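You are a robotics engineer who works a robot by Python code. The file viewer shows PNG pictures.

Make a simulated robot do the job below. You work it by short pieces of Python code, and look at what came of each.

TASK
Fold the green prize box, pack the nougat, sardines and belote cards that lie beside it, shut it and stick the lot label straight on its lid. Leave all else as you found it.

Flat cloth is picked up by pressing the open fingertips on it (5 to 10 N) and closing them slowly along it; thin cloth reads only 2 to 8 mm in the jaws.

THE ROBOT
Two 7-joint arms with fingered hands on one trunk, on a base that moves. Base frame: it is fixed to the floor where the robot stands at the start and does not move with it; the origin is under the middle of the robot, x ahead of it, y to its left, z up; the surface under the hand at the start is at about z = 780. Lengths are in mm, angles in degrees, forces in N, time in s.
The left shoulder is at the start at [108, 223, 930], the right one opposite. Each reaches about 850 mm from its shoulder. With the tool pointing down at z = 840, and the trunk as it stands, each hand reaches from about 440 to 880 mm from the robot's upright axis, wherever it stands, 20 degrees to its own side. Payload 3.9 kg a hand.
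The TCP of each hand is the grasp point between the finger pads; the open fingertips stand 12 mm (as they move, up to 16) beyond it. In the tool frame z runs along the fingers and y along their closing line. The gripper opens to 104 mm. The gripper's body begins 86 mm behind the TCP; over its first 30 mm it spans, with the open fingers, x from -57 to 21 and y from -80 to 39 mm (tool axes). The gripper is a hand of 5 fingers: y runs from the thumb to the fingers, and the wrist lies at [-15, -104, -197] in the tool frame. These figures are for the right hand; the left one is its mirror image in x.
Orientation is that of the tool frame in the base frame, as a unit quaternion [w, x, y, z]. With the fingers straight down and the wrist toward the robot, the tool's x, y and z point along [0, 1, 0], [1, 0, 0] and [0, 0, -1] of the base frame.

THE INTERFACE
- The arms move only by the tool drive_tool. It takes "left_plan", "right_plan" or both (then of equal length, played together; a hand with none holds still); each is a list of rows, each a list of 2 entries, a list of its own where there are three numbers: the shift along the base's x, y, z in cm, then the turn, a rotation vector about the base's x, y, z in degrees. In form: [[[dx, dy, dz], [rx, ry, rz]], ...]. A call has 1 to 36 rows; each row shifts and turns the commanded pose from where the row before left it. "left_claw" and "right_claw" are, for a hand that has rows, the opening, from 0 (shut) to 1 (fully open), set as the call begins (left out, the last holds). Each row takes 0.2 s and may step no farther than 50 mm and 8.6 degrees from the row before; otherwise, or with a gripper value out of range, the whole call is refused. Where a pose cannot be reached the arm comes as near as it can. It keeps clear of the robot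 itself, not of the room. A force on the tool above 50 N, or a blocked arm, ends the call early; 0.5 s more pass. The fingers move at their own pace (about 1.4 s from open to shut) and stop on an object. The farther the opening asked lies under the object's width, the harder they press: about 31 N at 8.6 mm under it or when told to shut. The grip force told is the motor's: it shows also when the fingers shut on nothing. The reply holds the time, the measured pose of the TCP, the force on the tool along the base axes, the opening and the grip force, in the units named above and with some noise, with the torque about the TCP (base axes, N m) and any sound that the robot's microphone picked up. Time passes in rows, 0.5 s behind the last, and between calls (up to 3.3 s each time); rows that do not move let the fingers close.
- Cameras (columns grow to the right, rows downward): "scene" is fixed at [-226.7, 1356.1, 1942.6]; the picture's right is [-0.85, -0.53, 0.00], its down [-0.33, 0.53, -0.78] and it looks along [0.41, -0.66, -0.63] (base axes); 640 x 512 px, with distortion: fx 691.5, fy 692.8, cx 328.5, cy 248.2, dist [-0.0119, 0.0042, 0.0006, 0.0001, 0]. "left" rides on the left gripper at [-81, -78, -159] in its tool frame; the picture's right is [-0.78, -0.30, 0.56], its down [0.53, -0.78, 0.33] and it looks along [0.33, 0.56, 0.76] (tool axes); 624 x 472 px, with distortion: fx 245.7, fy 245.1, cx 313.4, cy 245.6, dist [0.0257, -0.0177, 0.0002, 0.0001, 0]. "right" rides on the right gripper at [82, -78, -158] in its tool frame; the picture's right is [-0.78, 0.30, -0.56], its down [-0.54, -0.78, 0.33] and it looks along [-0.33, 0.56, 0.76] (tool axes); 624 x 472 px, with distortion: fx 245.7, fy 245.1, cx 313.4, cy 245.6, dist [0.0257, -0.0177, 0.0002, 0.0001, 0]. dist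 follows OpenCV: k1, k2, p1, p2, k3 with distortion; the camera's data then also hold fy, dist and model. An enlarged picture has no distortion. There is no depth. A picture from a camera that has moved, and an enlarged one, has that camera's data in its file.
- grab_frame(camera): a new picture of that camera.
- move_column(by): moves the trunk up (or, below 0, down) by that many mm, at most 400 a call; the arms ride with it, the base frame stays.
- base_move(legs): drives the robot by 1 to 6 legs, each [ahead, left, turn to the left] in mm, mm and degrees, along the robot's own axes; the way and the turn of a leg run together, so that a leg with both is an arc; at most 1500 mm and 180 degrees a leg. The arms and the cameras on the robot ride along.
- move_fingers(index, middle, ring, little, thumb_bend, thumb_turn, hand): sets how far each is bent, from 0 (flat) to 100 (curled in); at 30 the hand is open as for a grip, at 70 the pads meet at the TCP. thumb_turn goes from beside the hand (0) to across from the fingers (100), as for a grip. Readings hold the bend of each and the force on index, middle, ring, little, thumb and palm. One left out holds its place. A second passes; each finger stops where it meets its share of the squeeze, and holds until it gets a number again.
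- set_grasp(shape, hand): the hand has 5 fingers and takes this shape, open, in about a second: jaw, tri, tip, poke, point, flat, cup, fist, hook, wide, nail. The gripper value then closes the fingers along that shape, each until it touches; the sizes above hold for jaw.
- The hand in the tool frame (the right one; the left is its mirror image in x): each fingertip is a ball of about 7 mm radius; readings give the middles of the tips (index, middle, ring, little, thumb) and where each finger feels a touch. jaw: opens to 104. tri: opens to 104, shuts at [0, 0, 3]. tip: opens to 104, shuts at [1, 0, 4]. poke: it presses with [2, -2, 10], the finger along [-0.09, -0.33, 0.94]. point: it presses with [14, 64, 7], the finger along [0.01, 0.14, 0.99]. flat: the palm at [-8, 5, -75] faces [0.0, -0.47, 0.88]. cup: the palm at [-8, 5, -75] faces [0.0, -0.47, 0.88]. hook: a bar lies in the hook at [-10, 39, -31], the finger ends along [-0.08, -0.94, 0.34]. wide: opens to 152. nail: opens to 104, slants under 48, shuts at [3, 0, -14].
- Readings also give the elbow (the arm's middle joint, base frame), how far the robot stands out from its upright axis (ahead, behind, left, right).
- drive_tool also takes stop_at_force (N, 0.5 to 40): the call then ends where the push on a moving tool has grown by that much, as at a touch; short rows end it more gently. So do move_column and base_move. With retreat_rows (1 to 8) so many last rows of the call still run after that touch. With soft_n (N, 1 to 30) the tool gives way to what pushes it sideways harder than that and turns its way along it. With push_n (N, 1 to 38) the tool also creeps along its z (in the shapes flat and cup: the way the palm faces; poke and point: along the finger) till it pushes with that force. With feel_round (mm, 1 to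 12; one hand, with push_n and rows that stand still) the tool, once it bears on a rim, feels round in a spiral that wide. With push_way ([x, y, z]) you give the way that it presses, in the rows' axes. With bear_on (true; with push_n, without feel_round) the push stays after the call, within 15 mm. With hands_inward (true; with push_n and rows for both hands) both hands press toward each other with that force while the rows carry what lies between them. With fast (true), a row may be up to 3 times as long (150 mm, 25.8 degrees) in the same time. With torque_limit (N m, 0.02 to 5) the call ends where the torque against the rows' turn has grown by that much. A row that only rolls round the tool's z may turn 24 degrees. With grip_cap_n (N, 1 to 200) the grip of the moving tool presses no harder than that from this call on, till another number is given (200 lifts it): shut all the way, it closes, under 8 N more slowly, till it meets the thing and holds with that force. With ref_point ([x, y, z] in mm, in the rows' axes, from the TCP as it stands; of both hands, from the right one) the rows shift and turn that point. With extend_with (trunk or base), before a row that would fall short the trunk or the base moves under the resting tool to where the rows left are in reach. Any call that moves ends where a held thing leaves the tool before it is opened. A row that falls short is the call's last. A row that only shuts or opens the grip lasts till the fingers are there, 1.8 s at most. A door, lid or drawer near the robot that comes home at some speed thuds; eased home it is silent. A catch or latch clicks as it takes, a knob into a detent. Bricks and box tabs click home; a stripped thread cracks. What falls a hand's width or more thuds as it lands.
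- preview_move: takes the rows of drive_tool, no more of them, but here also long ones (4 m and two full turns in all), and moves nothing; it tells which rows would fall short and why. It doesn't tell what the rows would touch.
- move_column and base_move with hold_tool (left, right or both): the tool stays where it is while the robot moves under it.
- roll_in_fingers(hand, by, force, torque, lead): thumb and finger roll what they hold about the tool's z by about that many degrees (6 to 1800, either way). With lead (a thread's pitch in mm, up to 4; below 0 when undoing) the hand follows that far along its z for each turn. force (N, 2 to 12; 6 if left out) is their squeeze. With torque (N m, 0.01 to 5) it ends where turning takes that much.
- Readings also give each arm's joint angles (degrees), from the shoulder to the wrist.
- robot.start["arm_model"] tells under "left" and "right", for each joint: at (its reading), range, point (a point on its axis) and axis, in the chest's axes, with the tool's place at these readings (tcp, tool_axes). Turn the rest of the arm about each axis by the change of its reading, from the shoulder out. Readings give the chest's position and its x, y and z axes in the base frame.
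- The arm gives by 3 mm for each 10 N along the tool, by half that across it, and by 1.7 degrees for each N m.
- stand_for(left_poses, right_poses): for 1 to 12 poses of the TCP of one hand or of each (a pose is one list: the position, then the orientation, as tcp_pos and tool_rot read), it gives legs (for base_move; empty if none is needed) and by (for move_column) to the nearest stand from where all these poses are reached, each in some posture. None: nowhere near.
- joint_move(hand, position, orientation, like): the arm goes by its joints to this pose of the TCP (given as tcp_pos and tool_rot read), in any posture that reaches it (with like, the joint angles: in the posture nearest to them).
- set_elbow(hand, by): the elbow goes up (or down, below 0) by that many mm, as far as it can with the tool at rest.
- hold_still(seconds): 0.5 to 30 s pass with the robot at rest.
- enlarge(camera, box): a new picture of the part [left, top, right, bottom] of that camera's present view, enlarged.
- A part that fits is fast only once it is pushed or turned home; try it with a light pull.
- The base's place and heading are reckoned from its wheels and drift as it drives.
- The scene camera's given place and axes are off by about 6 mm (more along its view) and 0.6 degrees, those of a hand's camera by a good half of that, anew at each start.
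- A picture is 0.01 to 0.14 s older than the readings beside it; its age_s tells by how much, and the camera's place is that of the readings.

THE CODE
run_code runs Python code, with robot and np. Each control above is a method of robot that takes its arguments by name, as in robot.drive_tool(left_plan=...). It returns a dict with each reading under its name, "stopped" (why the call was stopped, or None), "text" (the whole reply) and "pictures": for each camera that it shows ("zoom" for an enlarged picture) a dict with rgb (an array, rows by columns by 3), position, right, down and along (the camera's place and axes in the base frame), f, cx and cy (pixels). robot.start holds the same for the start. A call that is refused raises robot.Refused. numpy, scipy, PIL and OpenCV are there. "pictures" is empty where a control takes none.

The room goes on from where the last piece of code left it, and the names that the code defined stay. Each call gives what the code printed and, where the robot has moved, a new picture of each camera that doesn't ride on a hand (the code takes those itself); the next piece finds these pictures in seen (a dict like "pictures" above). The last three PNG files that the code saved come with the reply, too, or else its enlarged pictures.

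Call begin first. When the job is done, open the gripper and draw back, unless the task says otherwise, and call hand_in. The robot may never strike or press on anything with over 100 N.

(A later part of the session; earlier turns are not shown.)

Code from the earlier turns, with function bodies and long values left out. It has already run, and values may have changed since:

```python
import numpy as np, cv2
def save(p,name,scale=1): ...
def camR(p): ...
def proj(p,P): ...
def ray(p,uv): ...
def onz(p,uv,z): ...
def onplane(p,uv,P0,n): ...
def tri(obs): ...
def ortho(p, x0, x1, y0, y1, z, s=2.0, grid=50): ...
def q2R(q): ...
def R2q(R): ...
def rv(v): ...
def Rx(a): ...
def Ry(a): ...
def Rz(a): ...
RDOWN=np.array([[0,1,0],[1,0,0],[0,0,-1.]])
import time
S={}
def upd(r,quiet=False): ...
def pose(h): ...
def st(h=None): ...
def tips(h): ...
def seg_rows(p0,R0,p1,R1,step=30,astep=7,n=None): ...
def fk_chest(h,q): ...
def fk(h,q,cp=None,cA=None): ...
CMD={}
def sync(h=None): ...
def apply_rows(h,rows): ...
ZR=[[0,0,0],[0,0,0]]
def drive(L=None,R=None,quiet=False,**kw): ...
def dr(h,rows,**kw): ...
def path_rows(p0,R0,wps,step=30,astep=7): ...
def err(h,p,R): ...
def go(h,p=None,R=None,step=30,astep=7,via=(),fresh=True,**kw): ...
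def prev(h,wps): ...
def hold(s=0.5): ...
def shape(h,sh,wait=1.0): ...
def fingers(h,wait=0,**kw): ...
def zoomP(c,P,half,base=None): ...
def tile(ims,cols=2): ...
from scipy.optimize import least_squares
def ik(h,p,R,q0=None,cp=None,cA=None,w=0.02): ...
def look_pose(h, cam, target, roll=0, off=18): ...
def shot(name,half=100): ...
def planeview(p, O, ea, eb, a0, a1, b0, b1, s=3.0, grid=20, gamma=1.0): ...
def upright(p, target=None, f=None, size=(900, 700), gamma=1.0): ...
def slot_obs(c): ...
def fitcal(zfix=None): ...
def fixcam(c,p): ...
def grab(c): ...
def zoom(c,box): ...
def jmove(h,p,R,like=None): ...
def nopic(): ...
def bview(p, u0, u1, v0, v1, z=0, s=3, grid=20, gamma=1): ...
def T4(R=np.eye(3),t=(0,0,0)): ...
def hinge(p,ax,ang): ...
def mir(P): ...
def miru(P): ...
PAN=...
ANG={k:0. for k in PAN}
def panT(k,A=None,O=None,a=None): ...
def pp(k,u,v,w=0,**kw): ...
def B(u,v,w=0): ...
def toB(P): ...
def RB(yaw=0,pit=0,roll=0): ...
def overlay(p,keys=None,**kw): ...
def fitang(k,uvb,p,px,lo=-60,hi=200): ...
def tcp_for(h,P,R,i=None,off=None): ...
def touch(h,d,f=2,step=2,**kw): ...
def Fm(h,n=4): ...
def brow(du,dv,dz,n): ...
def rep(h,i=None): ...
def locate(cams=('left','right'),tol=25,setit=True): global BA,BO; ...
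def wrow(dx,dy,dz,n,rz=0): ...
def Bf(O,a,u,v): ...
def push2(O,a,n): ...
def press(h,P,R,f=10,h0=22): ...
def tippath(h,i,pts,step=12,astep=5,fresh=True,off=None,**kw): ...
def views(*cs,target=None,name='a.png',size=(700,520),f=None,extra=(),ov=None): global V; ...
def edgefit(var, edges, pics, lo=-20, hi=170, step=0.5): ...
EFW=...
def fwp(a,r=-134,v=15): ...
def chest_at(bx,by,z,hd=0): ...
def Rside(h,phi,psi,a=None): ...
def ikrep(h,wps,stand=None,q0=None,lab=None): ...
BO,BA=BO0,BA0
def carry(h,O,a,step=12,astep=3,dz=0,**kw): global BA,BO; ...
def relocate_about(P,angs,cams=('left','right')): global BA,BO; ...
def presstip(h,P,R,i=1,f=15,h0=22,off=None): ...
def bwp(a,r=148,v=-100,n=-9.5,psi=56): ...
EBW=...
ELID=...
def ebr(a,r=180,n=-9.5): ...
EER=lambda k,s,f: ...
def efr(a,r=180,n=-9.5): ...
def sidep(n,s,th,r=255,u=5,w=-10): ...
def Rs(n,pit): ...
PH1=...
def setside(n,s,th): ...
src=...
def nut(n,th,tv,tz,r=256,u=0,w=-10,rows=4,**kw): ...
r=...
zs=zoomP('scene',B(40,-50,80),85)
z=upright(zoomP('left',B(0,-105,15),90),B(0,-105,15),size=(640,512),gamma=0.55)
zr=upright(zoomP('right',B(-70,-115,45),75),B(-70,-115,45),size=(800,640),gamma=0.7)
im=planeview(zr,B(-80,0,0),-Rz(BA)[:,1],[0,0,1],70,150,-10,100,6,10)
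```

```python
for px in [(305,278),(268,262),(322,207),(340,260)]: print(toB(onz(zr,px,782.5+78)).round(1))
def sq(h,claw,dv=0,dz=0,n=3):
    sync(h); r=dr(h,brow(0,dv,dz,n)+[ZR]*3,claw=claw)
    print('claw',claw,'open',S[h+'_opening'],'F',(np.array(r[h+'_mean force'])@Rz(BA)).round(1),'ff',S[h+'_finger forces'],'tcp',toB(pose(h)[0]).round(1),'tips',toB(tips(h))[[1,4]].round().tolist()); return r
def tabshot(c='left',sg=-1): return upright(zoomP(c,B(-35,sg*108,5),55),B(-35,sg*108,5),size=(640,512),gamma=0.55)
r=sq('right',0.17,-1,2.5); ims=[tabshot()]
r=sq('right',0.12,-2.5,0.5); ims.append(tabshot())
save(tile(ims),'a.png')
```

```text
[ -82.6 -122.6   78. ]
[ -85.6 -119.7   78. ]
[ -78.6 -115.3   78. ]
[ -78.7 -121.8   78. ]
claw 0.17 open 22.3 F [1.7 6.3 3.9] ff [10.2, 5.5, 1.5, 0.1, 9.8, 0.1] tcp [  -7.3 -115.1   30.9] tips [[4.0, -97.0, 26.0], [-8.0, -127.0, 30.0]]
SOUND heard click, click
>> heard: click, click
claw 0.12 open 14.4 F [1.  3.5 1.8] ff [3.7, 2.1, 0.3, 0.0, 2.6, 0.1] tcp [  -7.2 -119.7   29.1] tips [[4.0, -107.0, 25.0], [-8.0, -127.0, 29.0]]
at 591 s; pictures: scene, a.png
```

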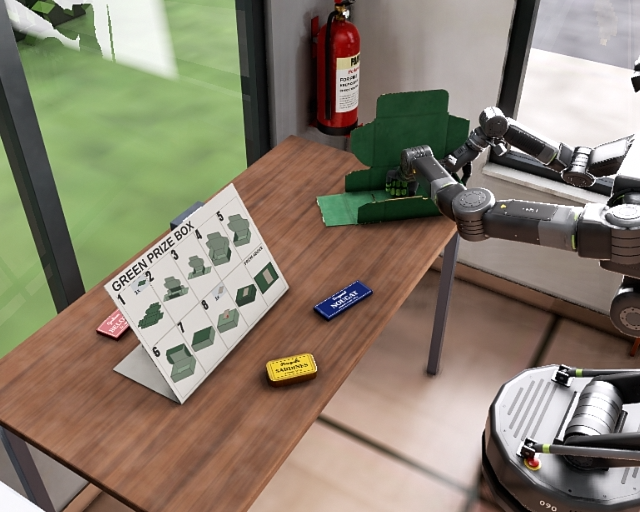

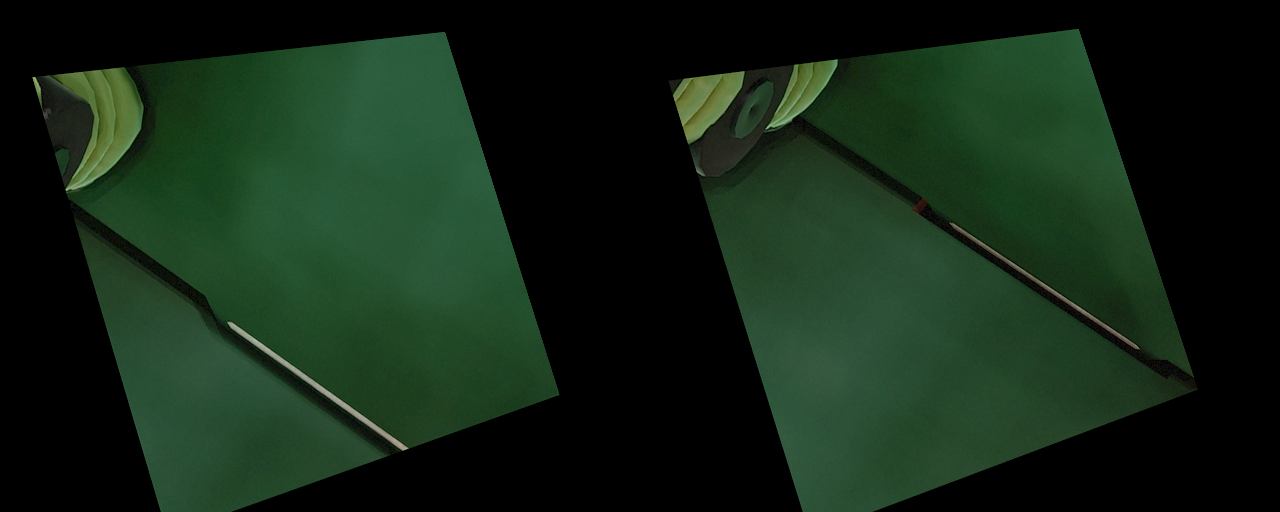

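```python
sync('right'); dr('right',[ZR]*4,claw=0.45); dr('right',wrow(0,0,60,3)+brow(0,-60,70,4))
sync('left'); dr('left',wrow(0,0,120,5)); dr('left',[ZR]*2,claw=0.4)
setside('R',90,180); ANG['eFR']=ANG['eBR']=90
go('left',B(-80,30,130),RB(0,0)); locate()
zs=zoomP('scene',B(40,-30,80),95); a=edgefit('bw',EBW[2:]+ELID,[zs],70,120); print(a); ANG['bw']=a[0]
a=edgefit('fw',EFW[:2],[grab('left'),grab('right')],70,110); print('fw',a); ANG['fw']=a[0]
views('left','right',target=B(0,-70,30),ov=['base','sR','iR','fw','bw'],size=(700,512))
c=B(-80,30,48)
for yaw in (-47,0,20,47): ikrep('left',[(c,Rz(yaw)@RDOWN)],lab=[yaw])
```

```text
box [ 437.7 -211.1] -46.85 [('r', 0), ('r', 1)] res 0.0
(86.5, 3.1)
fw (86.5, 4.0)
  l -47 [83, 20, -81, 74, 72, -54, 8] err 0 0 elb [148, 185, 1031] wr [345, -46, 1028]
  l 0 [82, 13, -82, 79, 42, -77, 69] err 0 0 elb [155, 149, 1025] wr [300, -117, 1028]
  l 20 [83, 7, -85, 74, 40, -88, 87] err 0 0 elb [161, 115, 1032] wr [302, -154, 1028]
  l 47 [86, -3, -88, 59, 45, -99, 107] err 0 0 elb [163, 58, 1047] wr [323, -198, 1028]
at 599 s; pictures: scene, a.png
```

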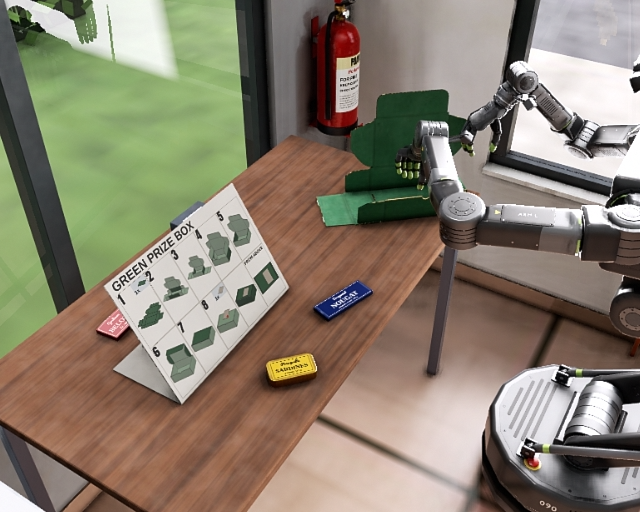

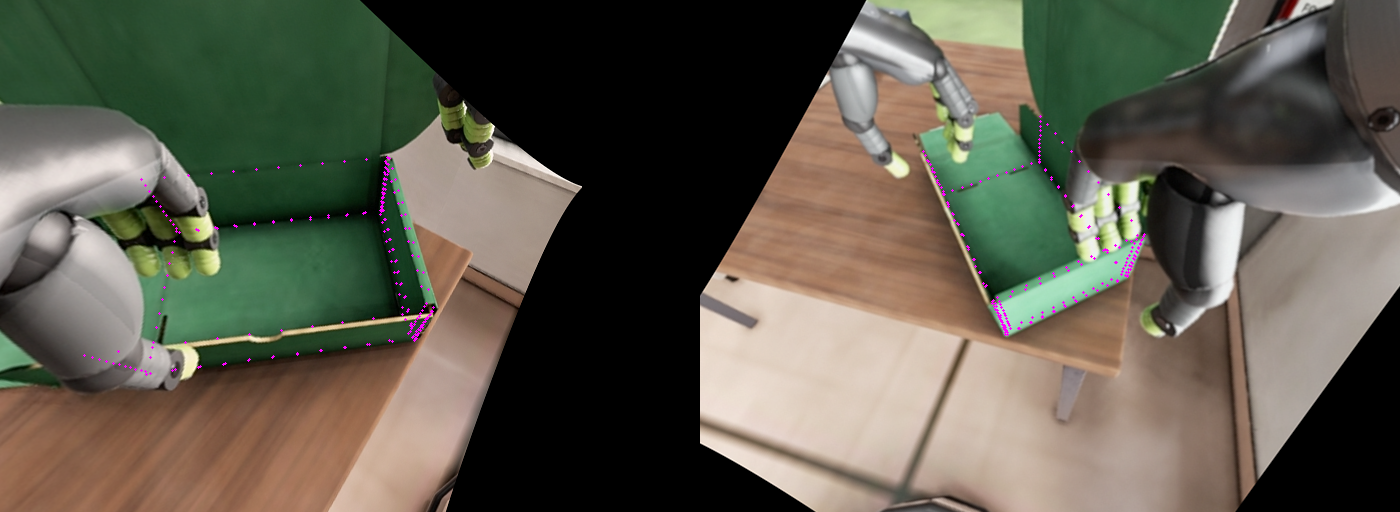

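```python
go('right',(270,-470,950),Rz(25)@Ry(-10)@RDOWN)
go('left',B(-82,30,48),RB(0,0),step=20)
r=dr('left',[ZR]*7,claw=0,grip_cap_n=22); rep('left',1); locate()
def about(P,a): return np.array(P)+Rz(a)[:2,:2]@np.array([84,0.])
for a in (-20,5):
    carry('left',about((382,-168),a),a)
relocate_about(pose('left')[0],[0,-6,6]); 
for a in (28,47):
    carry('left',about((381,-170),a),a)
relocate_about(pose('left')[0],[0,-6,6]); st('left')
nopic()
```

```text
left tip [-78.0, 42.3, 46.3] F [-0.2, 0.1, 0.2] ff [13.2, 4.5, 0.9, 0.0, 18.7, 0.0] bend [70.0, 71.0, 72.0, 71.0, 70.0, 100.0]
locate: too few [('right', 0, array([ 554.38780121, -133.35910432]))]
not found
not found
left p [362.1, -148.8, 832.5] F [0.3, 0.7, 0.7] T [0.01, -0.01, -0.05] ff [10.3, 6.0, 3.5, 0.0, 19.9, 0.1] bend [70.0, 71.0, 71.0, 71.0, 70.0, 100.0] j [82, -2, -82, 70, 40, -108, 111] elb [159, 63, 1023]
at 613 s; pictures: scene, n.png
```

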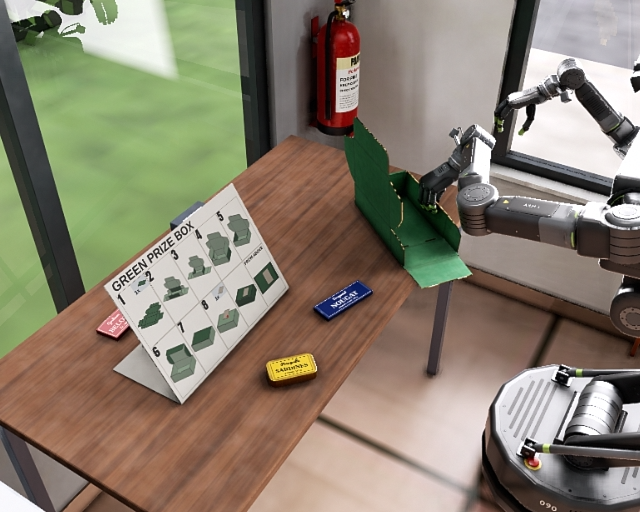

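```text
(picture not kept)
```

```python
src = r'''
def hinge(p,ax,ang):
    R=rv(np.array(ax,float)*ang); p=np.array([p[0],p[1],-1.5]); return T4(R,p-R@p)
from matplotlib.path import Path as _P
'''
try: exec(src)
except Exception as e: print(e)
src = r'''
def hinge(p,ax,ang):
    R=rv(np.array(ax,float)*ang); p=np.array([p[0],p[1],-1.5]); return T4(R,p-R@p)
def inpoly(poly,Q):
    P=np.array(poly,float); ins=np.zeros(len(Q),bool)
    for i in range(len(P)):
        a,b=P[i],P[(i+1)%len(P)]
        if a[1]==b[1]: continue
        ins^=((a[1]>Q[:,1])!=(b[1]>Q[:,1]))&(Q[:,0]<(b[0]-a[0])*(Q[:,1]-a[1])/(b[1]-a[1])+a[0])
    return ins
def hidden(o,X,Ts):
    hid=np.zeros(len(X),bool)
    for k,T in Ts.items():
        Ti=np.linalg.inv(T); ol=Ti[:3,:3]@o+Ti[:3,3]; Xl=X@Ti[:3,:3].T+Ti[:3,3]
        den=Xl[:,2]-ol[2]; den[np.abs(den)<1e-6]=1e-6
        t=(-1.5-ol[2])/den; Q=ol+(Xl-ol)*t[:,None]
        hid|=(t>0)&(t<1)&(np.linalg.norm(Q-Xl,axis=1)>5)&inpoly(PAN[k][3],Q[:,:2])
    return hid
def samples(keys,sp=7):
    out=[]
    for k in keys:
        P=np.array(PAN[k][3],float)
        for i in range(len(P)):
            a,b=P[i],P[(i+1)%len(P)]; L=np.linalg.norm(b-a)
            if L<12: continue
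            n=int(L/sp)
            for t in (np.arange(n)+.5)/n: out.append((k,a+(b-a)*t,(b-a)/L))
    return out
def fitbox(pics,var=(),pose_=True,keys=None,rads=(14,8,5,3),quiet=False):
    global BO,BA
    keys=keys or [k for k in PAN if k[0]!='p']; sm=samples(keys)
    ks=np.array([s[0] for s in sm]); L=np.array([[s[1][0],s[1][1],-1.5,1] for s in sm]); D=np.array([[s[2][0],s[2][1],0,0] for s in sm])
    def state(x):
        A=dict(ANG); j=3 if pose_ else 0
        for i,v in enumerate(var): A[v]=x[j+i]
        O,a=(np.array([x[0],x[1],BO[2]]),x[2]) if pose_ else (BO,BA)
        Ts={k:panT(k,A,O,a) for k in PAN}; X=np.zeros((len(L),3)); E=np.zeros((len(L),3))
        for k in keys: m=ks==k; X[m]=(L[m]@Ts[k].T)[:,:3]; E[m]=(D[m]@Ts[k].T)[:,:3]
        return Ts,X,E
    x=np.array(([BO[0],BO[1],BA] if pose_ else [])+[ANG[v] for v in var],float); x0=x.copy()
    G=[]
    for p in pics:
        a=np.asarray(p['rgb']).astype(np.float32)+6; G.append(cv2.GaussianBlur((a[...,1]-a[...,0])/(a[...,1]+a[...,0]),(0,0),0.8))
    for rad in rads:
      for _ in range(2):
        Ts,X,E=state(x); M=[]
        for p,g in zip(pics,G):
            o=np.asarray(p['position'],float); uv=proj(p,X); t=proj(p,X+E)-uv; n=np.c_[-t[:,1],t[:,0]]; n/=np.linalg.norm(n,axis=1)[:,None]+1e-9
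            ppm=p['f']/np.linalg.norm(X-o,axis=1); H,W=g.shape
            ok=np.isfinite(uv).all(1)&np.isfinite(n).all(1)&~hidden(o,X,Ts); uv=np.nan_to_num(uv); n=np.nan_to_num(n)
            ok&=(uv[:,0]>5)&(uv[:,0]<W-5)&(uv[:,1]>5)&(uv[:,1]<H-5); idx=np.nonzero(ok)[0]
            if not len(idx): continue
            ss=np.linspace(-1,1,61)[None,:]*np.maximum(rad*ppm[idx],3)[:,None]
            def samp(off): 
                Q=uv[idx,None,:]+(ss+off)[...,None]*n[idx,None,:]; return cv2.remap(g,Q[...,0].astype(np.float32),Q[...,1].astype(np.float32),cv2.INTER_LINEAR,borderMode=cv2.BORDER_REPLICATE)
            d=np.abs(samp(1.2)-samp(-1.2)); dd=d*(1-0.35*np.linspace(-1,1,61)**2); j=dd.argmax(1); good=d[np.arange(len(idx)),j]>0.09
            tg=uv[idx]+ss[np.arange(len(idx)),j][:,None]*n[idx]
            M.append((p,idx[good],tg[good],n[idx][good],ppm[idx][good]))
        def f(x):
            X=state(x)[1]; return np.r_[np.concatenate([np.nan_to_num(((proj(p,X[i])-tg)*n).sum(1)/s) for p,i,tg,n,s in M]),(x-x0)*0.05]
        s=least_squares(f,x,loss='cauchy',f_scale=max(1.2,rad/4),max_nfev=8); x=s.x
    r=f(x); j=3 if pose_ else 0
    if pose_: BO=np.array([x[0],x[1],BO[2]]); BA=float(x[2])
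    for i,v in enumerate(var): ANG[v]=float(x[j+i])
    if not quiet: print('fit',BO[:2].round(1),round(BA,1),{v:round(ANG[v],1) for v in var},'n',len(r),'med',np.median(np.abs(r)).round(2))
def scz(P=None,half=105): return zoomP('scene',B(30,0,90) if P is None else P,half)
def vis_overlay(p,keys=None):
    im=np.ascontiguousarray(np.asarray(p['rgb']).astype(np.uint8)).copy(); Ts={k:panT(k) for k in PAN}
    X=np.array([(Ts[k]@np.array([q[0],q[1],-1.5,1]))[:3] for k,q,d in samples(keys or list(PAN),6)])
    for q in proj(p,X[~hidden(np.asarray(p['position'],float),X,Ts)]):
        if np.isfinite(q).all() and abs(q).max()<5000: cv2.circle(im,(int(round(q[0])),int(round(q[1]))),1,(255,0,255),-1)
    return im
def overlay(p,keys=None): return vis_overlay(p,keys)
'''
open('/workdir/h16.py','w').write(src); exec(src)
dr('left',[ZR]*6,claw=0.4,grip_cap_n=200); sync('left'); dr('left',wrow(0,0,70,3))
go('left',(250,100,1000),Rz(-40)@Ry(-10)@RDOWN,via=[((330,-120,960),Rz(10)@RDOWN)])
t0=time.time(); fitbox([scz(),grab('left'),grab('right')],var=('bw','fw'),rads=(20,12,7,4,3)); print(time.time()-t0)
locate(setit=False)
views('left','right','scene',target=B(0,30,50),ov=[],size=(640,512))
```

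```text
No module named 'matplotlib'
fit [ 435.6 -101.2] 54.0 {'bw': 85.7, 'fw': 87.8} n 1200 med 1.23
7.964401960372925
box [ 433.8 -100.9] 53.74 [('l', 0), ('l', 1)] res 0.1
at 620 s; pictures: scene, a.png
```

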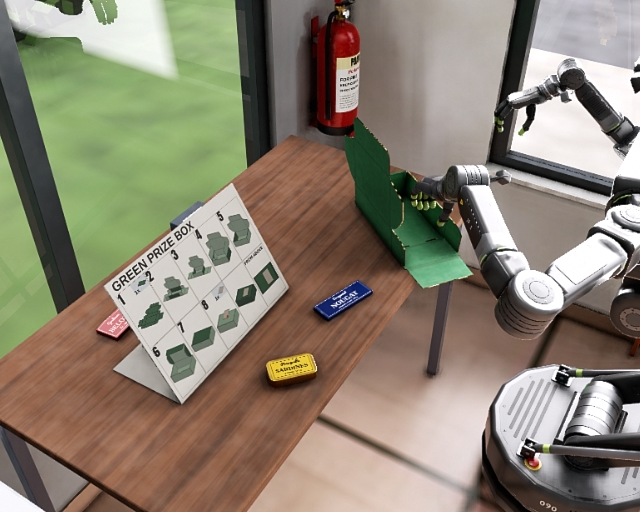

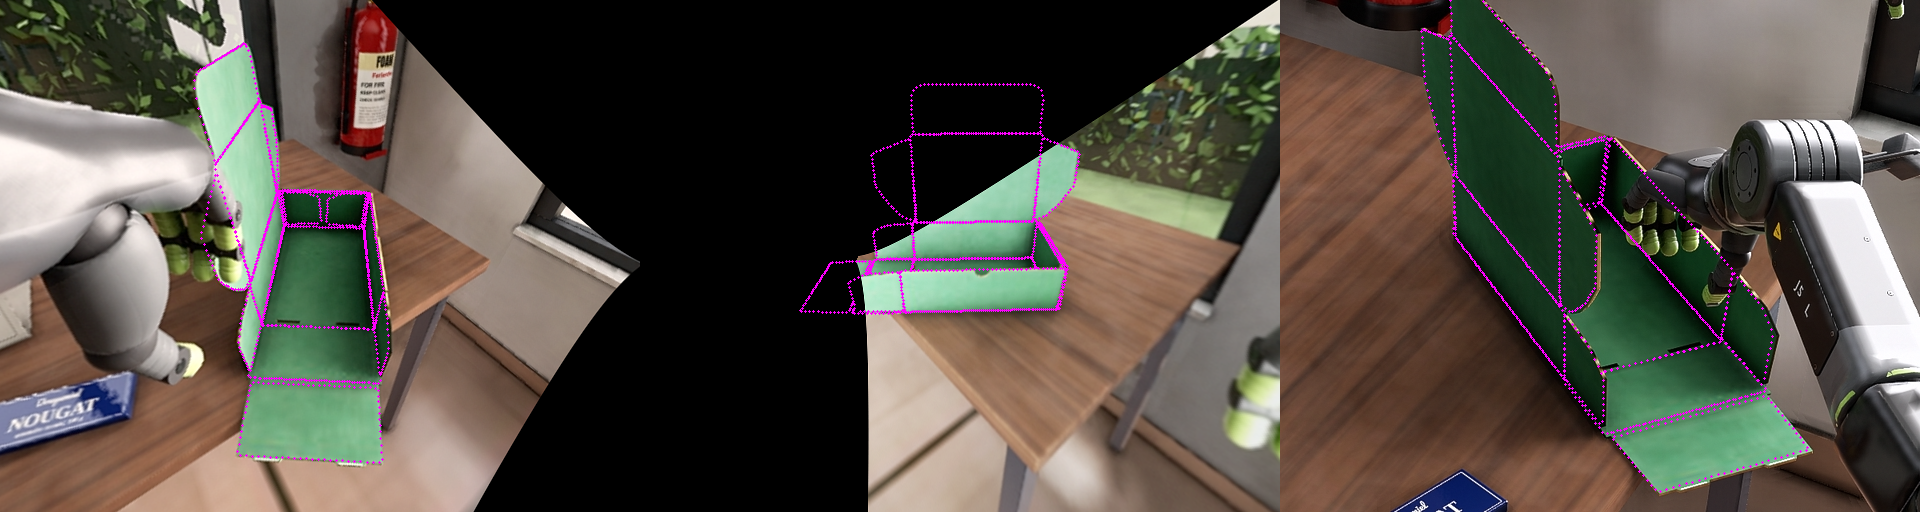

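```python
dr('right',[ZR]*3,claw=0.65)
go('right',B(-10,-25,130),RB(0,0.5),via=[(B(-120,-120,160),RB(-10,0))]); 
press('right',B(-5,-25,0),RB(0,0.5),13); st('right')
shape('left','point'); fingers('left',index=0,wait=1); OFL=np.array(S['left_fingertips'][0]); print(OFL)
locate()
def ebl(a,r=180,n=-9.5): return pp('eBL',78.5+np.interp(a,[0,60,122],[16,22,40]),r,n,eBL=a,bw=88),RB(-np.interp(a,[0,122],[105,72]),10)
def efl(a,r=180,n=-9.5): return pp('eFL',-78.5-np.interp(a,[0,60,122],[16,22,38]),r,n,eFL=a,fw=88),RB(-np.interp(a,[0,122],[76,92]),10)
P0,R0=ebl(0,n=-25)
pts=[(B(60,235,110),R0),(B(104,222,35),R0),(P0,R0),ebl(60),ebl(122),(B(-10,225,60),RB(-88,10)),(B(-104,218,30),RB(-82,10)),efl(0),efl(60),efl(122)]
wps=[(P-R@OFL,R) for P,R in pts]; ikrep('left',wps); print(prev('left',wps))
print((wps[1][0]+np.array(S['left_fingertips'])@R0.T).round()); nopic()
```

```text
right tip [[41.3, -20.0, 8.4], [39.7, -37.4, 8.3], [40.8, -52.7, 12.7], [42.5, -67.6, 24.5], [-43.5, -26.9, 9.3]] F [-0.3, -0.7, 13.1] ff [0.1, 9.1, 0.0, 0.0, 3.0, 0.0] bend [43.0, 45.0, 44.0, 45.0, 44.0, 99.0]
right p [456.4, -117.5, 794.1] F [-0.3, -0.7, 13.1] T [0.13, -0.13, 0.02] ff [0.1, 9.1, 0.0, 0.0, 3.0, 0.0] bend [43.0, 45.0, 44.0, 45.0, 44.0, 99.0] j [66, 1, -39, 50, 51, -67, -28] elb [137, -345, 953]
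[-11.8  98.2 -26. ]
box [ 433.7 -100. ] 53.82 [('l', 0), ('l', 1), ('r', 0), ('r', 1)] res 1.0
  l 0 [89, 75, -82, 113, 95, -65, -15] err 0 0 elb [-57, 406, 1089] wr [194, 236, 1096]
  l 1 [81, 70, -86, 101, 95, -57, -25] err 0 0 elb [-38, 398, 1068] wr [230, 264, 1021]
  l 2 [80, 63, -87, 94, 93, -55, -24] err 0 0 elb [0, 378, 1055] wr [263, 238, 1000]
  l 3 [78, 60, -85, 114, 67, -59, 23] err 0 0 elb [12, 369, 1044] wr [201, 135, 1009]
  l 4 [80, 45, -84, 111, 57, -71, 50] err 0 0 elb [73, 316, 1034] wr [220, 51, 1027]
  l 5 [79, 71, -83, 133, 66, -63, 31] err 0 0 elb [-40, 399, 1065] wr [121, 142, 1046]
  l 6 [71, 54, -85, 142, 46, -78, 61] err 2 1 elb [28, 349, 1013] wr [63, 48, 1016]
  l 7 [70, 48, -85, 135, 43, -80, 65] err 0 0 elb [50, 325, 998] wr [90, 25, 1001]
  l 8 [74, 54, -83, 124, 55, -68, 43] err 0 0 elb [30, 351, 1023] wr [157, 76, 1009]
  l 9 [78, 46, -81, 109, 65, -66, 26] err 0 0 elb [68, 319, 1027] wr [229, 62, 1025]
every row is in reach
left fingertips at the last pose, as now bent (base frame): [[346.0, -65.0, 821.0], [283.0, 13.0, 870.0], [290.0, 26.0, 875.0], [299.0, 34.0, 880.0], [291.0, -29.0, 834.0]]
[[316. 115. 818.]
 [271. 205. 866.]
 [282. 217. 872.]
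 [291. 223. 878.]
 [270. 162. 830.]]
at 637 s; pictures: scene, n.png
```

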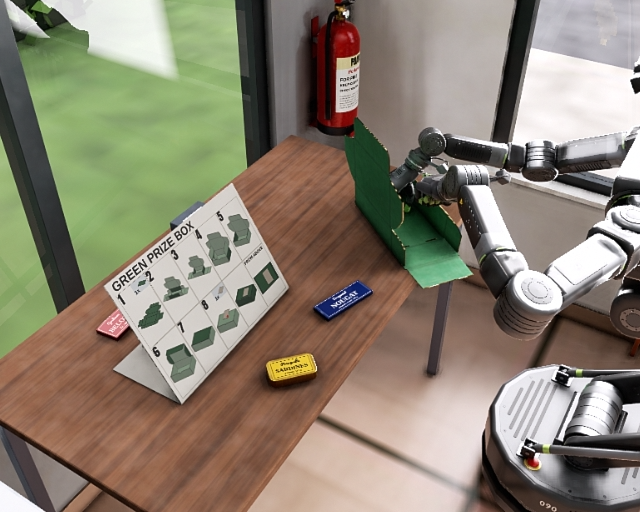

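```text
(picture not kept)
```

```python
rep('left',0)
tippath('left',0,[(B(30,240,190),RB(-100,0))]+pts[:3],step=20,off=OFL); rep('left',0)
tippath('left',0,[ebl(a) for a in range(0,41,10)],step=10,off=OFL); rep('left',0)
ANG['eBL']=40; fitbox([scz(),grab('right'),grab('left')],var=('bw','eBL'),rads=(10,5,3))
if abs(ANG['eBL']-40)<12 and S['left_finger forces'][0]<2:
    tippath('left',0,[ebl(a) for a in list(range(50,111,10))+[120]],step=10,off=OFL); hold(1); rep('left',0)
    tippath('left',0,[ebl(a) for a in (100,80,60)],step=12,off=OFL); hold(0.5)
    ANG['eBL']=85; fitbox([scz(),grab('right'),grab('left')],var=('bw','eBL'),rads=(10,5,3))
views('left','right','scene',target=B(30,100,40),ov=['eBL','bw','base'],size=(640,512))
```

```text
left tip [37.3, 175.3, 260.8] F [0.4, 0.8, -0.3] ff [0.1, 0.0, 0.0, 0.0, 0.0, 0.0] bend [0.0, 100.0, 100.0, 100.0, 99.0, 87.0]
left tip [103.4, 178.8, 14.8] F [0.0, -0.9, 0.3] ff [0.1, 0.0, 0.0, 0.0, 0.0, 0.0] bend [0.0, 100.0, 100.0, 100.0, 99.0, 87.0]
left tip [41.9, 163.6, 25.8] F [0.9, 0.6, -0.9] ff [1.1, 0.0, 0.0, 0.0, 0.0, 0.0] bend [0.0, 100.0, 100.0, 100.0, 99.0, 87.0]
fit [ 436.6 -101.2] 54.4 {'bw': 85.9, 'eBL': 47.7} n 660 med 0.95
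left tip [10.2, 106.5, 31.9] F [-0.9, -0.3, 0.2] ff [0.4, 0.0, 0.1, 0.0, 0.0, 0.0] bend [10.0, 100.0, 100.0, 100.0, 99.0, 87.0]
fit [435.6 -99.9] 54.2 {'bw': 85.9, 'eBL': 86.1} n 742 med 0.9
at 651 s; pictures: scene, a.png
```

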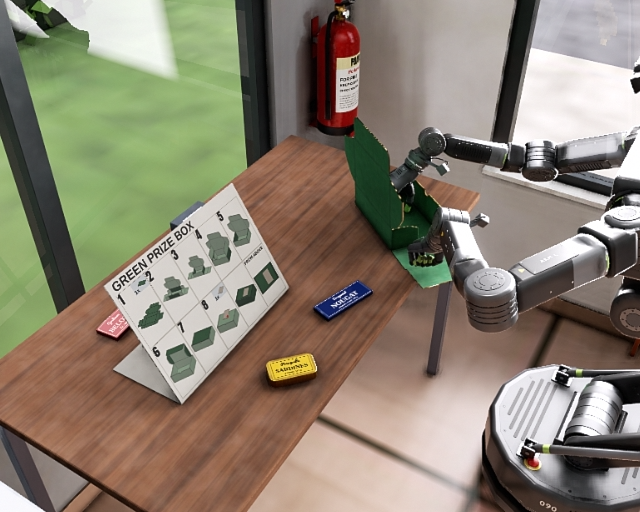

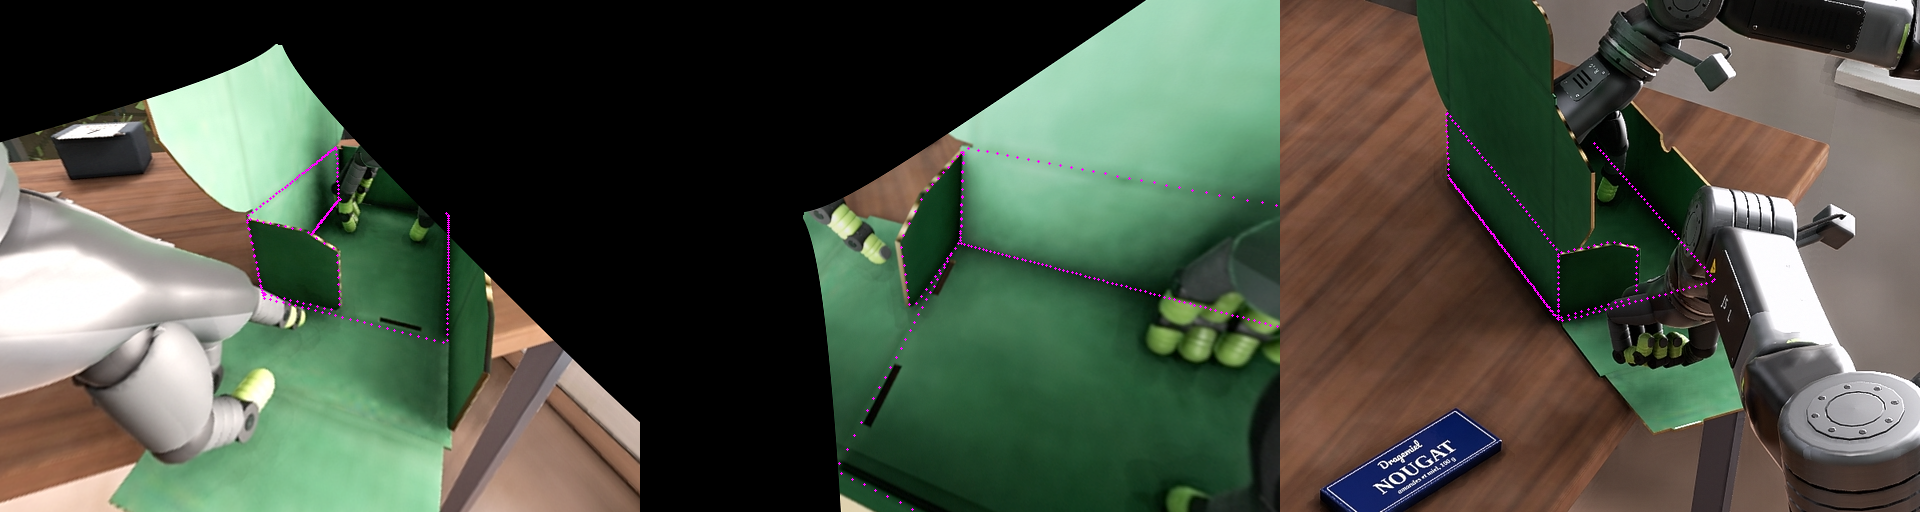

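```python
locate()
pts=[(B(10,222,45),RB(-88,10)),(B(-100,216,26),RB(-85,10)),(efl(0,n=-20)[0],RB(-80,10))]
tippath('left',0,pts,step=20,off=OFL); rep('left',0)
def efl(a,r=180,n=-9.5): return pp('eFL',-78.5-np.interp(a,[0,60,122],[16,22,38]),r,n,eFL=a,fw=88),RB(-np.interp(a,[0,122],[79,92]),10)
tippath('left',0,[efl(a) for a in range(0,41,10)],step=10,off=OFL); rep('left',0)
ANG['eFL']=42; fitbox([scz(),grab('right'),grab('left')],var=('fw','eFL'),rads=(10,5,3))
if abs(ANG['eFL']-40)<14 and S['left_finger forces'][0]<2:
    tippath('left',0,[efl(a) for a in list(range(50,111,10))+[119]],step=10,off=OFL); hold(1); rep('left',0)
    tippath('left',0,[efl(a) for a in (100,80,60)],step=12,off=OFL); hold(0.5)
    ANG['eFL']=85; fitbox([scz(),grab('right'),grab('left')],var=('fw','eFL','eBL'),rads=(10,5,3))
views('left','right','scene',target=B(0,100,40),ov=['eBL','eFL','fw','base'],size=(640,512))
```

```text
box [434.7 -98.4] 54.6 [('l', 1), ('r', 0), ('r', 1)] res 1.0
left tip [-100.4, 182.8, 14.1] F [0.7, -0.5, -1.0] ff [0.1, 0.1, 0.1, 0.0, 0.0, 0.0] bend [0.0, 100.0, 100.0, 100.0, 99.0, 87.0]
left tip [-45.7, 170.4, 18.9] F [-0.5, -0.2, -0.3] ff [0.7, 0.0, 0.0, 0.0, 0.0, 0.0] bend [0.0, 100.0, 100.0, 100.0, 99.0, 87.0]
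fit [ 436.3 -100.4] 54.2 {'fw': 87.1, 'eFL': 40.6} n 876 med 1.07
left tip [-26.8, 110.1, 27.8] F [-1.0, 0.0, 0.0] ff [0.4, 0.1, 0.0, 0.1, 0.0, 0.0] bend [9.0, 100.0, 100.0, 100.0, 99.0, 87.0]
fit [ 435.2 -100.4] 54.7 {'fw': 85.4, 'eFL': 80.0, 'eBL': 85.9} n 842 med 0.97
at 664 s; pictures: scene, a.png
```

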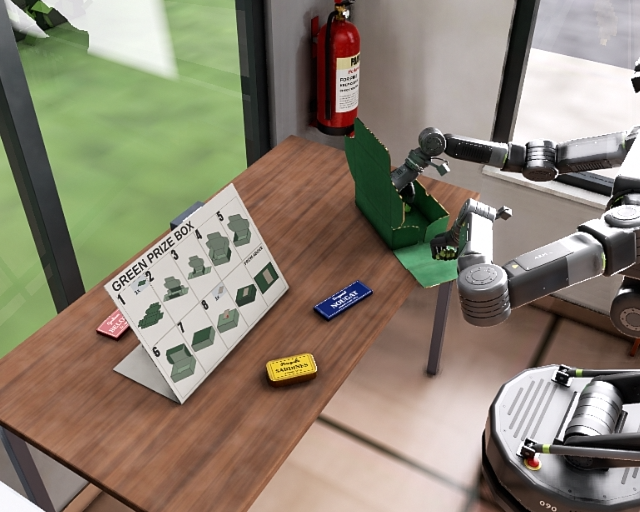

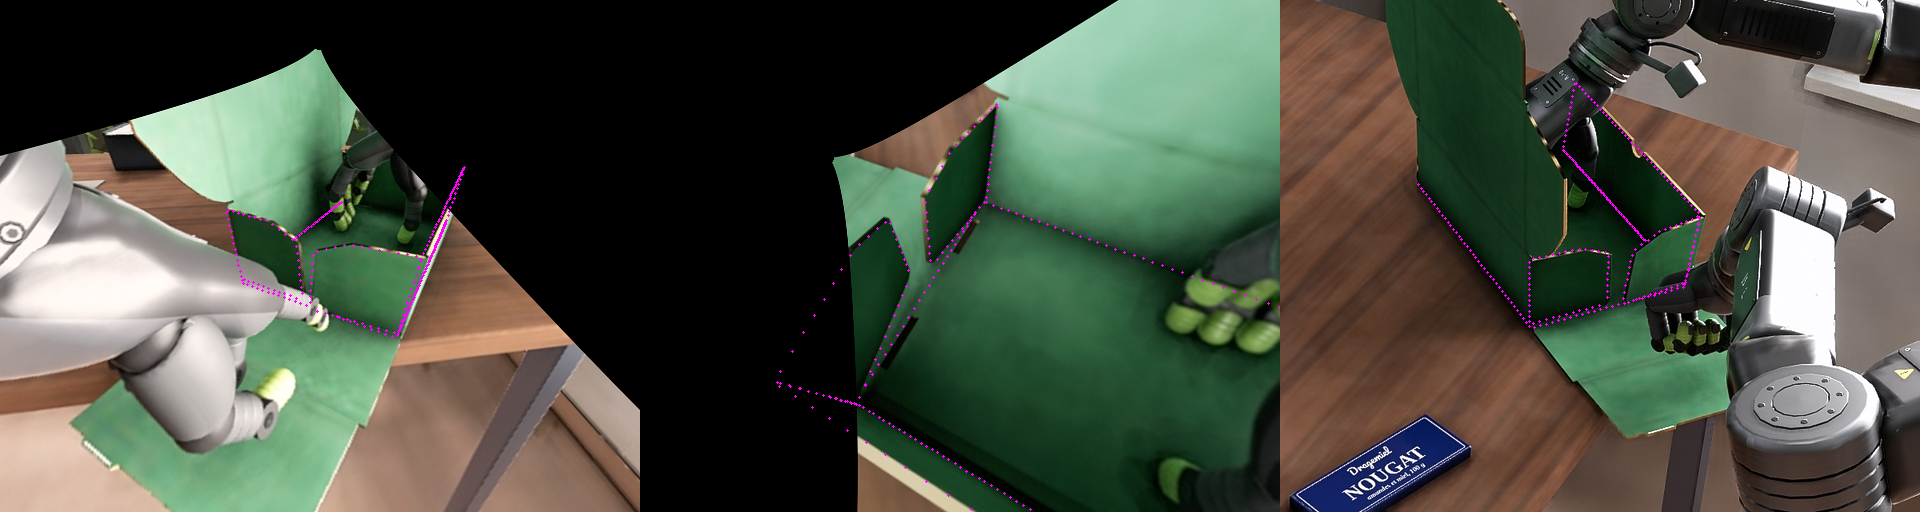

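```python
sync('left'); dr('left',brow(0,90,60,5)); shape('left','jaw'); OFJL=np.array(S['left_fingertips'][1]); print(S['left_fingertips']); locate()
R0=Rs('L',-65); Pin=sidep('L',0,0,w=-28,u=0); Pout=B(0,310,-28); Pup=B(0,320,90)
wps=[(Pup-Rs('L',-45)@OFJL,Rs('L',-45)),(Pout-R0@OFJL,R0),(Pin-R0@OFJL,R0)]+[(sidep('L',s,th)-Rs('L',pit)@OFJL,Rs('L',pit)) for s,th,pit in PH1[2::2]]
ikrep('left',wps); t=prev('left',wps); print(t)
if 'every row' in t:
    tippath('left',1,[(Pup,Rs('L',-45)),(Pout,R0)],step=25,astep=7,off=OFJL); rep('left',1)
    tippath('left',1,[(Pin,R0)],step=15,off=OFJL,stop_at_force=4); rep('left',1)
    tippath('left',1,[(sidep('L',s,th),Rs('L',pit)) for s,th,pit in PH1[:8]],step=12,off=OFJL); rep('left',1); rep('right',1)
    setside('L',90,25); ANG['eFL']=ANG['eBL']=90
views('left','right','scene',target=B(0,110,50),ov=['sL','iL','base'],size=(640,512))
```

```text
[[-6.3, 59.6, 3.1], [11.5, 59.2, 3.8], [28.0, 59.9, 0.0], [43.3, 57.2, -19.2], [0.2, -58.9, 2.5]]
locate: too few [('right', 0, array([364.33524818,  -0.46169241]))]
  l 0 [63, 94, -114, 135, 83, 36, -30] err 0 0 elb [-170, 423, 1096] wr [-34, 237, 899]
  l 1 [42, 61, -114, 96, 71, 77, -22] err 0 0 elb [-64, 371, 954] wr [-21, 227, 691]
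  l 2 [45, 55, -111, 93, 75, 72, -22] err 0 0 elb [-40, 354, 941] wr [24, 195, 691]
  l 3 [53, 66, -109, 111, 79, 60, -27] err 0 0 elb [-58, 387, 995] wr [34, 194, 781]
  l 4 [63, 70, -105, 123, 98, 43, -39] err 0 0 elb [-57, 397, 1027] wr [68, 171, 867]
  l 5 [80, 63, -108, 124, 129, 34, -57] err 0 0 elb [-8, 380, 1050] wr [120, 133, 928]
  l 6 [89, 55, -113, 119, 146, 33, -65] err 0 0 elb [37, 354, 1069] wr [160, 106, 946]
  l 7 [96, 49, -120, 114, 160, 31, -70] err 0 0 elb [67, 330, 1091] wr [184, 88, 950]
left hand would fall short: row 1, 2 (row 1: joint 4 at its end (1 is at the shoulder); short by 28.0 mm and 47.0 degrees; another posture of the arm reaches the last pose; with extend_with the robot looks for a place from which the rows are in reach)
left fingertips at the last pose, as now bent (base frame): [[374.0, -72.0, 875.0], [385.0, -58.0, 875.0], [393.0, -43.0, 879.0], [391.0, -24.0, 893.0], [297.0, -10.0, 811.0]]
at 667 s; pictures: scene, a.png
```

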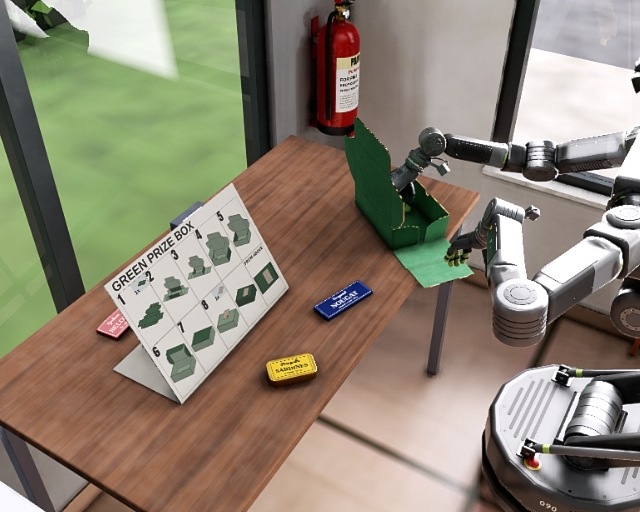

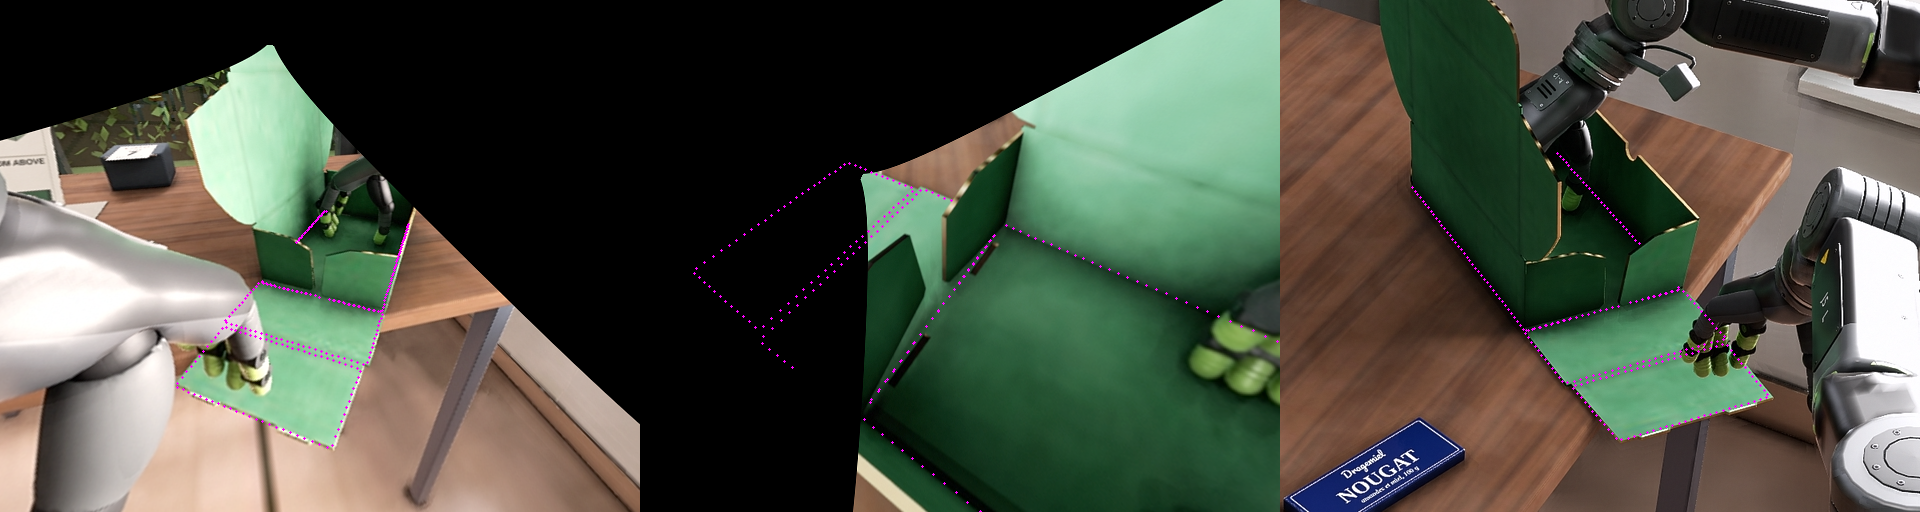

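```python
st('left')
for q0 in ([0,30,20,120,80,-70,40],[20,50,-10,125,70,-60,30]):
    ikrep('left',[pose('left')]+wps[:4]+wps[5::2],q0=q0); print()
r=upd(robot.set_elbow(hand='left',by=-200)); sync('left'); st('left')
print(prev('left',wps)); nopic()
```

```text
left p [138.3, 80.4, 857.1] F [-1.3, 0.8, -0.3] T [-0.01, 0.0, -0.02] ff [0.0, 0.1, 0.1, 0.1, 0.0, 0.0] bend [30.0, 30.0, 30.0, 30.0, 34.0, 97.0] j [83, 73, -84, 141, 65, -68, 40] elb [-43, 402, 1077]
  l 0 [27, 45, -15, 140, 56, -103, 21] err 0 0 elb [-61, 324, 888] wr [86, 129, 1069]
  l 1 [-19, -1, 36, 135, 85, -69, -61] err 0 0 elb [-285, 100, 797] wr [-34, 237, 899]
  l 2 [-10, -13, 40, 96, 106, -81, -107] err 0 0 elb [-234, 34, 786] wr [-21, 227, 691]
  l 3 [-5, -15, 36, 93, 101, -77, -108] err 0 0 elb [-206, 22, 784] wr [24, 195, 691]
  l 4 [-6, -16, 34, 111, 93, -72, -90] err 0 0 elb [-209, 13, 786] wr [34, 194, 781]
  l 5 [12, -21, 23, 124, 50, -75, -58] err 0 0 elb [-109, -16, 796] wr [120, 133, 928]
  l 6 [21, -21, 15, 114, 30, -77, -50] err 0 0 elb [-62, -18, 809] wr [184, 88, 950]

  l 0 [33, 56, -26, 140, 61, -92, 27] err 0 0 elb [-60, 362, 941] wr [86, 129, 1069]
  l 1 [-50, 61, 15, 135, 32, 8, 14] err 0 0 elb [-281, 382, 997] wr [-34, 237, 899]
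  l 2 [-20, 41, -19, 96, 11, 46, 17] err 0 0 elb [-254, 306, 868] wr [-21, 227, 691]
  l 3 [-11, 38, -23, 93, 9, 41, 18] err 0 0 elb [-222, 287, 842] wr [24, 195, 691]
  l 4 [-15, 44, -17, 111, 12, 25, 20] err 0 0 elb [-229, 316, 868] wr [34, 194, 781]
  l 5 [15, 46, -27, 124, 23, -19, 23] err 0 0 elb [-108, 326, 874] wr [120, 133, 928]
  l 6 [33, 39, -39, 114, 31, -38, 18] err 0 0 elb [-28, 291, 875] wr [184, 88, 950]

left p [138.1, 80.4, 857.3] F [0.2, -0.7, -0.1] T [0.0, 0.01, -0.01] ff [0.0, 0.0, 0.1, 0.0, 0.0, 0.0] bend [30.0, 30.0, 30.0, 30.0, 34.0, 97.0] j [26, 43, -13, 141, 56, -105, 20] elb [-59, 315, 880]
left hand would fall short: row 1, 2 (row 1: joint 4 at its end (1 is at the shoulder); short by 28.0 mm and 47.0 degrees; another posture of the arm reaches the last pose; with extend_with the robot looks for a place from which the rows are in reach)
left fingertips at the last pose, as now bent (base frame): [[374.0, -72.0, 875.0], [385.0, -58.0, 874.0], [393.0, -43.0, 878.0], [391.0, -24.0, 892.0], [297.0, -10.0, 810.0]]
at 669 s; pictures: scene, n.png
```

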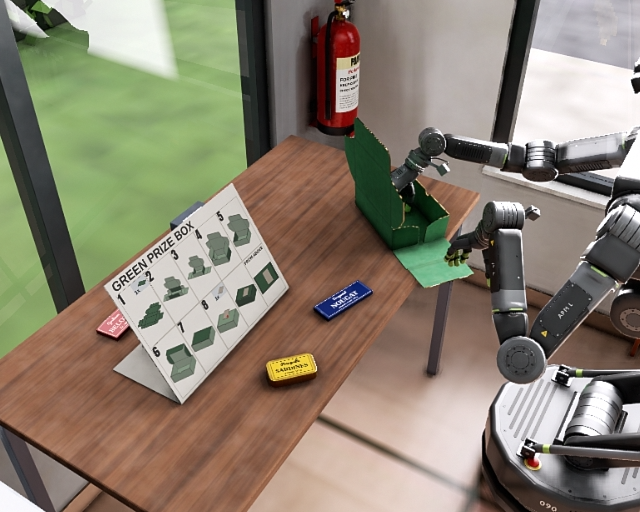

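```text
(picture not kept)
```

```python
def RsL(pit,dy): return RB(-90-dy,pit)
DY=[20,20,20,18,15,10,5,0,0,0,0]
R0=RsL(-65,20); Pin=sidep('L',0,0,w=-28,u=0); Pout=B(18,308,-28); Pup=B(22,312,70); Pw=B(30,270,85)
pts=[(Pw,RsL(-15,20)),(Pup,RsL(-45,20)),(Pout,R0),(Pin,R0)]+[(sidep('L',s,th),RsL(pit,dy)) for (s,th,pit),dy in zip(PH1,DY)]
wps=[(P-R@OFJL,R) for P,R in pts]
for P,R in pts[:4]: print(toB(P+R@(np.array(S['left_fingertips'][4])-OFJL)).round())
ikrep('left',wps[:4]+wps[6::2]); t=prev('left',wps); print(t); nopic()
```

```text
[ 59. 381.  56.]
[ 40. 395. -13.]
[  25.  360. -134.]
[   7.  307. -134.]
  l 0 [10, 35, 15, 124, 77, -88, -33] err 0 0 elb [-123, 285, 835] wr [116, 255, 1019]
  l 1 [-5, 13, 35, 115, 98, -85, -67] err 0 0 elb [-205, 178, 785] wr [50, 312, 879]
  l 2 [0, 3, 36, 81, 107, -95, -101] err 0 0 elb [-177, 124, 773] wr [54, 301, 691]
  l 3 [3, -1, 32, 81, 103, -90, -102] err 0 0 elb [-160, 100, 771] wr [87, 256, 691]
  l 4 [3, -1, 31, 99, 100, -86, -85] err 0 0 elb [-161, 98, 771] wr [98, 255, 781]
  l 5 [6, -3, 27, 113, 85, -78, -68] err 0 0 elb [-140, 84, 772] wr [114, 220, 867]
  l 6 [12, -11, 19, 121, 58, -73, -54] err 0 0 elb [-106, 39, 781] wr [134, 151, 928]
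  l 7 [16, -16, 13, 119, 41, -71, -48] err 0 0 elb [-83, 10, 792] wr [160, 106, 946]
  l 8 [20, -16, 10, 114, 32, -74, -45] err 0 0 elb [-65, 9, 798] wr [184, 88, 950]
every row is in reach
left fingertips at the last pose, as now bent (base frame): [[374.0, -72.0, 875.0], [385.0, -58.0, 874.0], [393.0, -43.0, 878.0], [391.0, -24.0, 892.0], [297.0, -10.0, 810.0]]
at 669 s; pictures: scene, n.png
```

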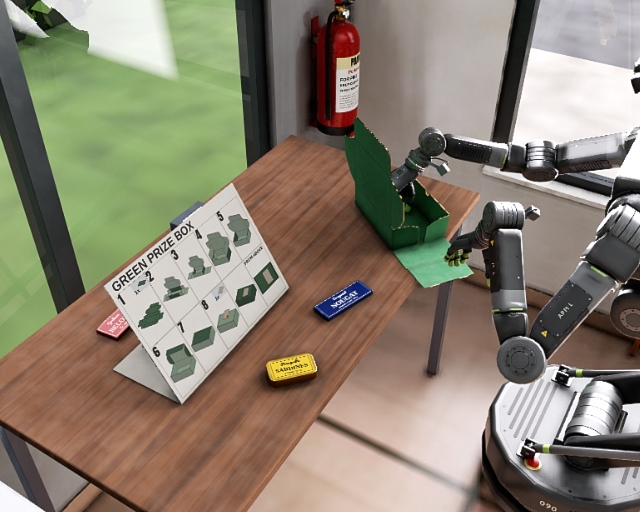

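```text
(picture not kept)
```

```python
tippath('left',1,pts[:3],step=25,astep=7,off=OFJL); rep('left',1); st('left')
tippath('left',1,[pts[3]],step=15,off=OFJL,stop_at_force=4); rep('left',1)
tippath('left',1,pts[4:12],step=12,off=OFJL); rep('left',1); rep('right',1); st('left')
setside('L',90,25); ANG['eFL']=ANG['eBL']=90
views('left','right','scene',target=B(0,110,50),ov=['sL','iL','base'],size=(640,512))
```

```text
left tip [19.2, 307.4, -28.4] F [-0.5, -0.4, 0.1] ff [0.0, 0.1, 0.0, 0.1, 0.0, 0.0] bend [30.0, 30.0, 30.0, 30.0, 34.0, 97.0]
left p [169.9, 110.0, 702.0] F [-0.5, -0.4, 0.1] T [-0.03, -0.01, -0.03] ff [0.0, 0.1, 0.0, 0.1, 0.0, 0.0] bend [30.0, 30.0, 30.0, 30.0, 34.0, 97.0] j [-5, 12, 23, 81, 120, -84, -106] elb [-204, 172, 784]
left tip [-2.1, 254.9, -29.3] F [0.7, 0.0, -0.3] ff [0.0, 0.0, 0.0, 0.1, 0.0, 0.0] bend [30.0, 30.0, 30.0, 30.0, 34.0, 97.0]
  err left (array([0.2, 2.8, 2.6]), array([0.4, 0. , 0.4]))
left tip [6.7, 107.4, 132.4] F [-1.6, 1.7, -0.7] ff [0.1, 1.9, 0.0, 0.0, 0.1, 0.1] bend [30.0, 31.0, 30.0, 30.0, 34.0, 97.0]
right tip [37.8, -37.9, 9.4] F [-0.5, -2.1, 12.2] ff [7.3, 2.7, 0.0, 0.0, 3.1, 0.0] bend [46.0, 45.0, 44.0, 45.0, 47.0, 100.0]
left p [310.1, -16.7, 876.8] F [-1.6, 1.7, -0.7] T [-0.04, -0.08, 0.0] ff [0.1, 1.9, 0.0, 0.0, 0.1, 0.1] bend [30.0, 31.0, 30.0, 30.0, 34.0, 97.0] j [11, 15, -5, 122, 48, -46, -24] elb [-112, 177, 786]
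at 682 s; pictures: scene, a.png
```

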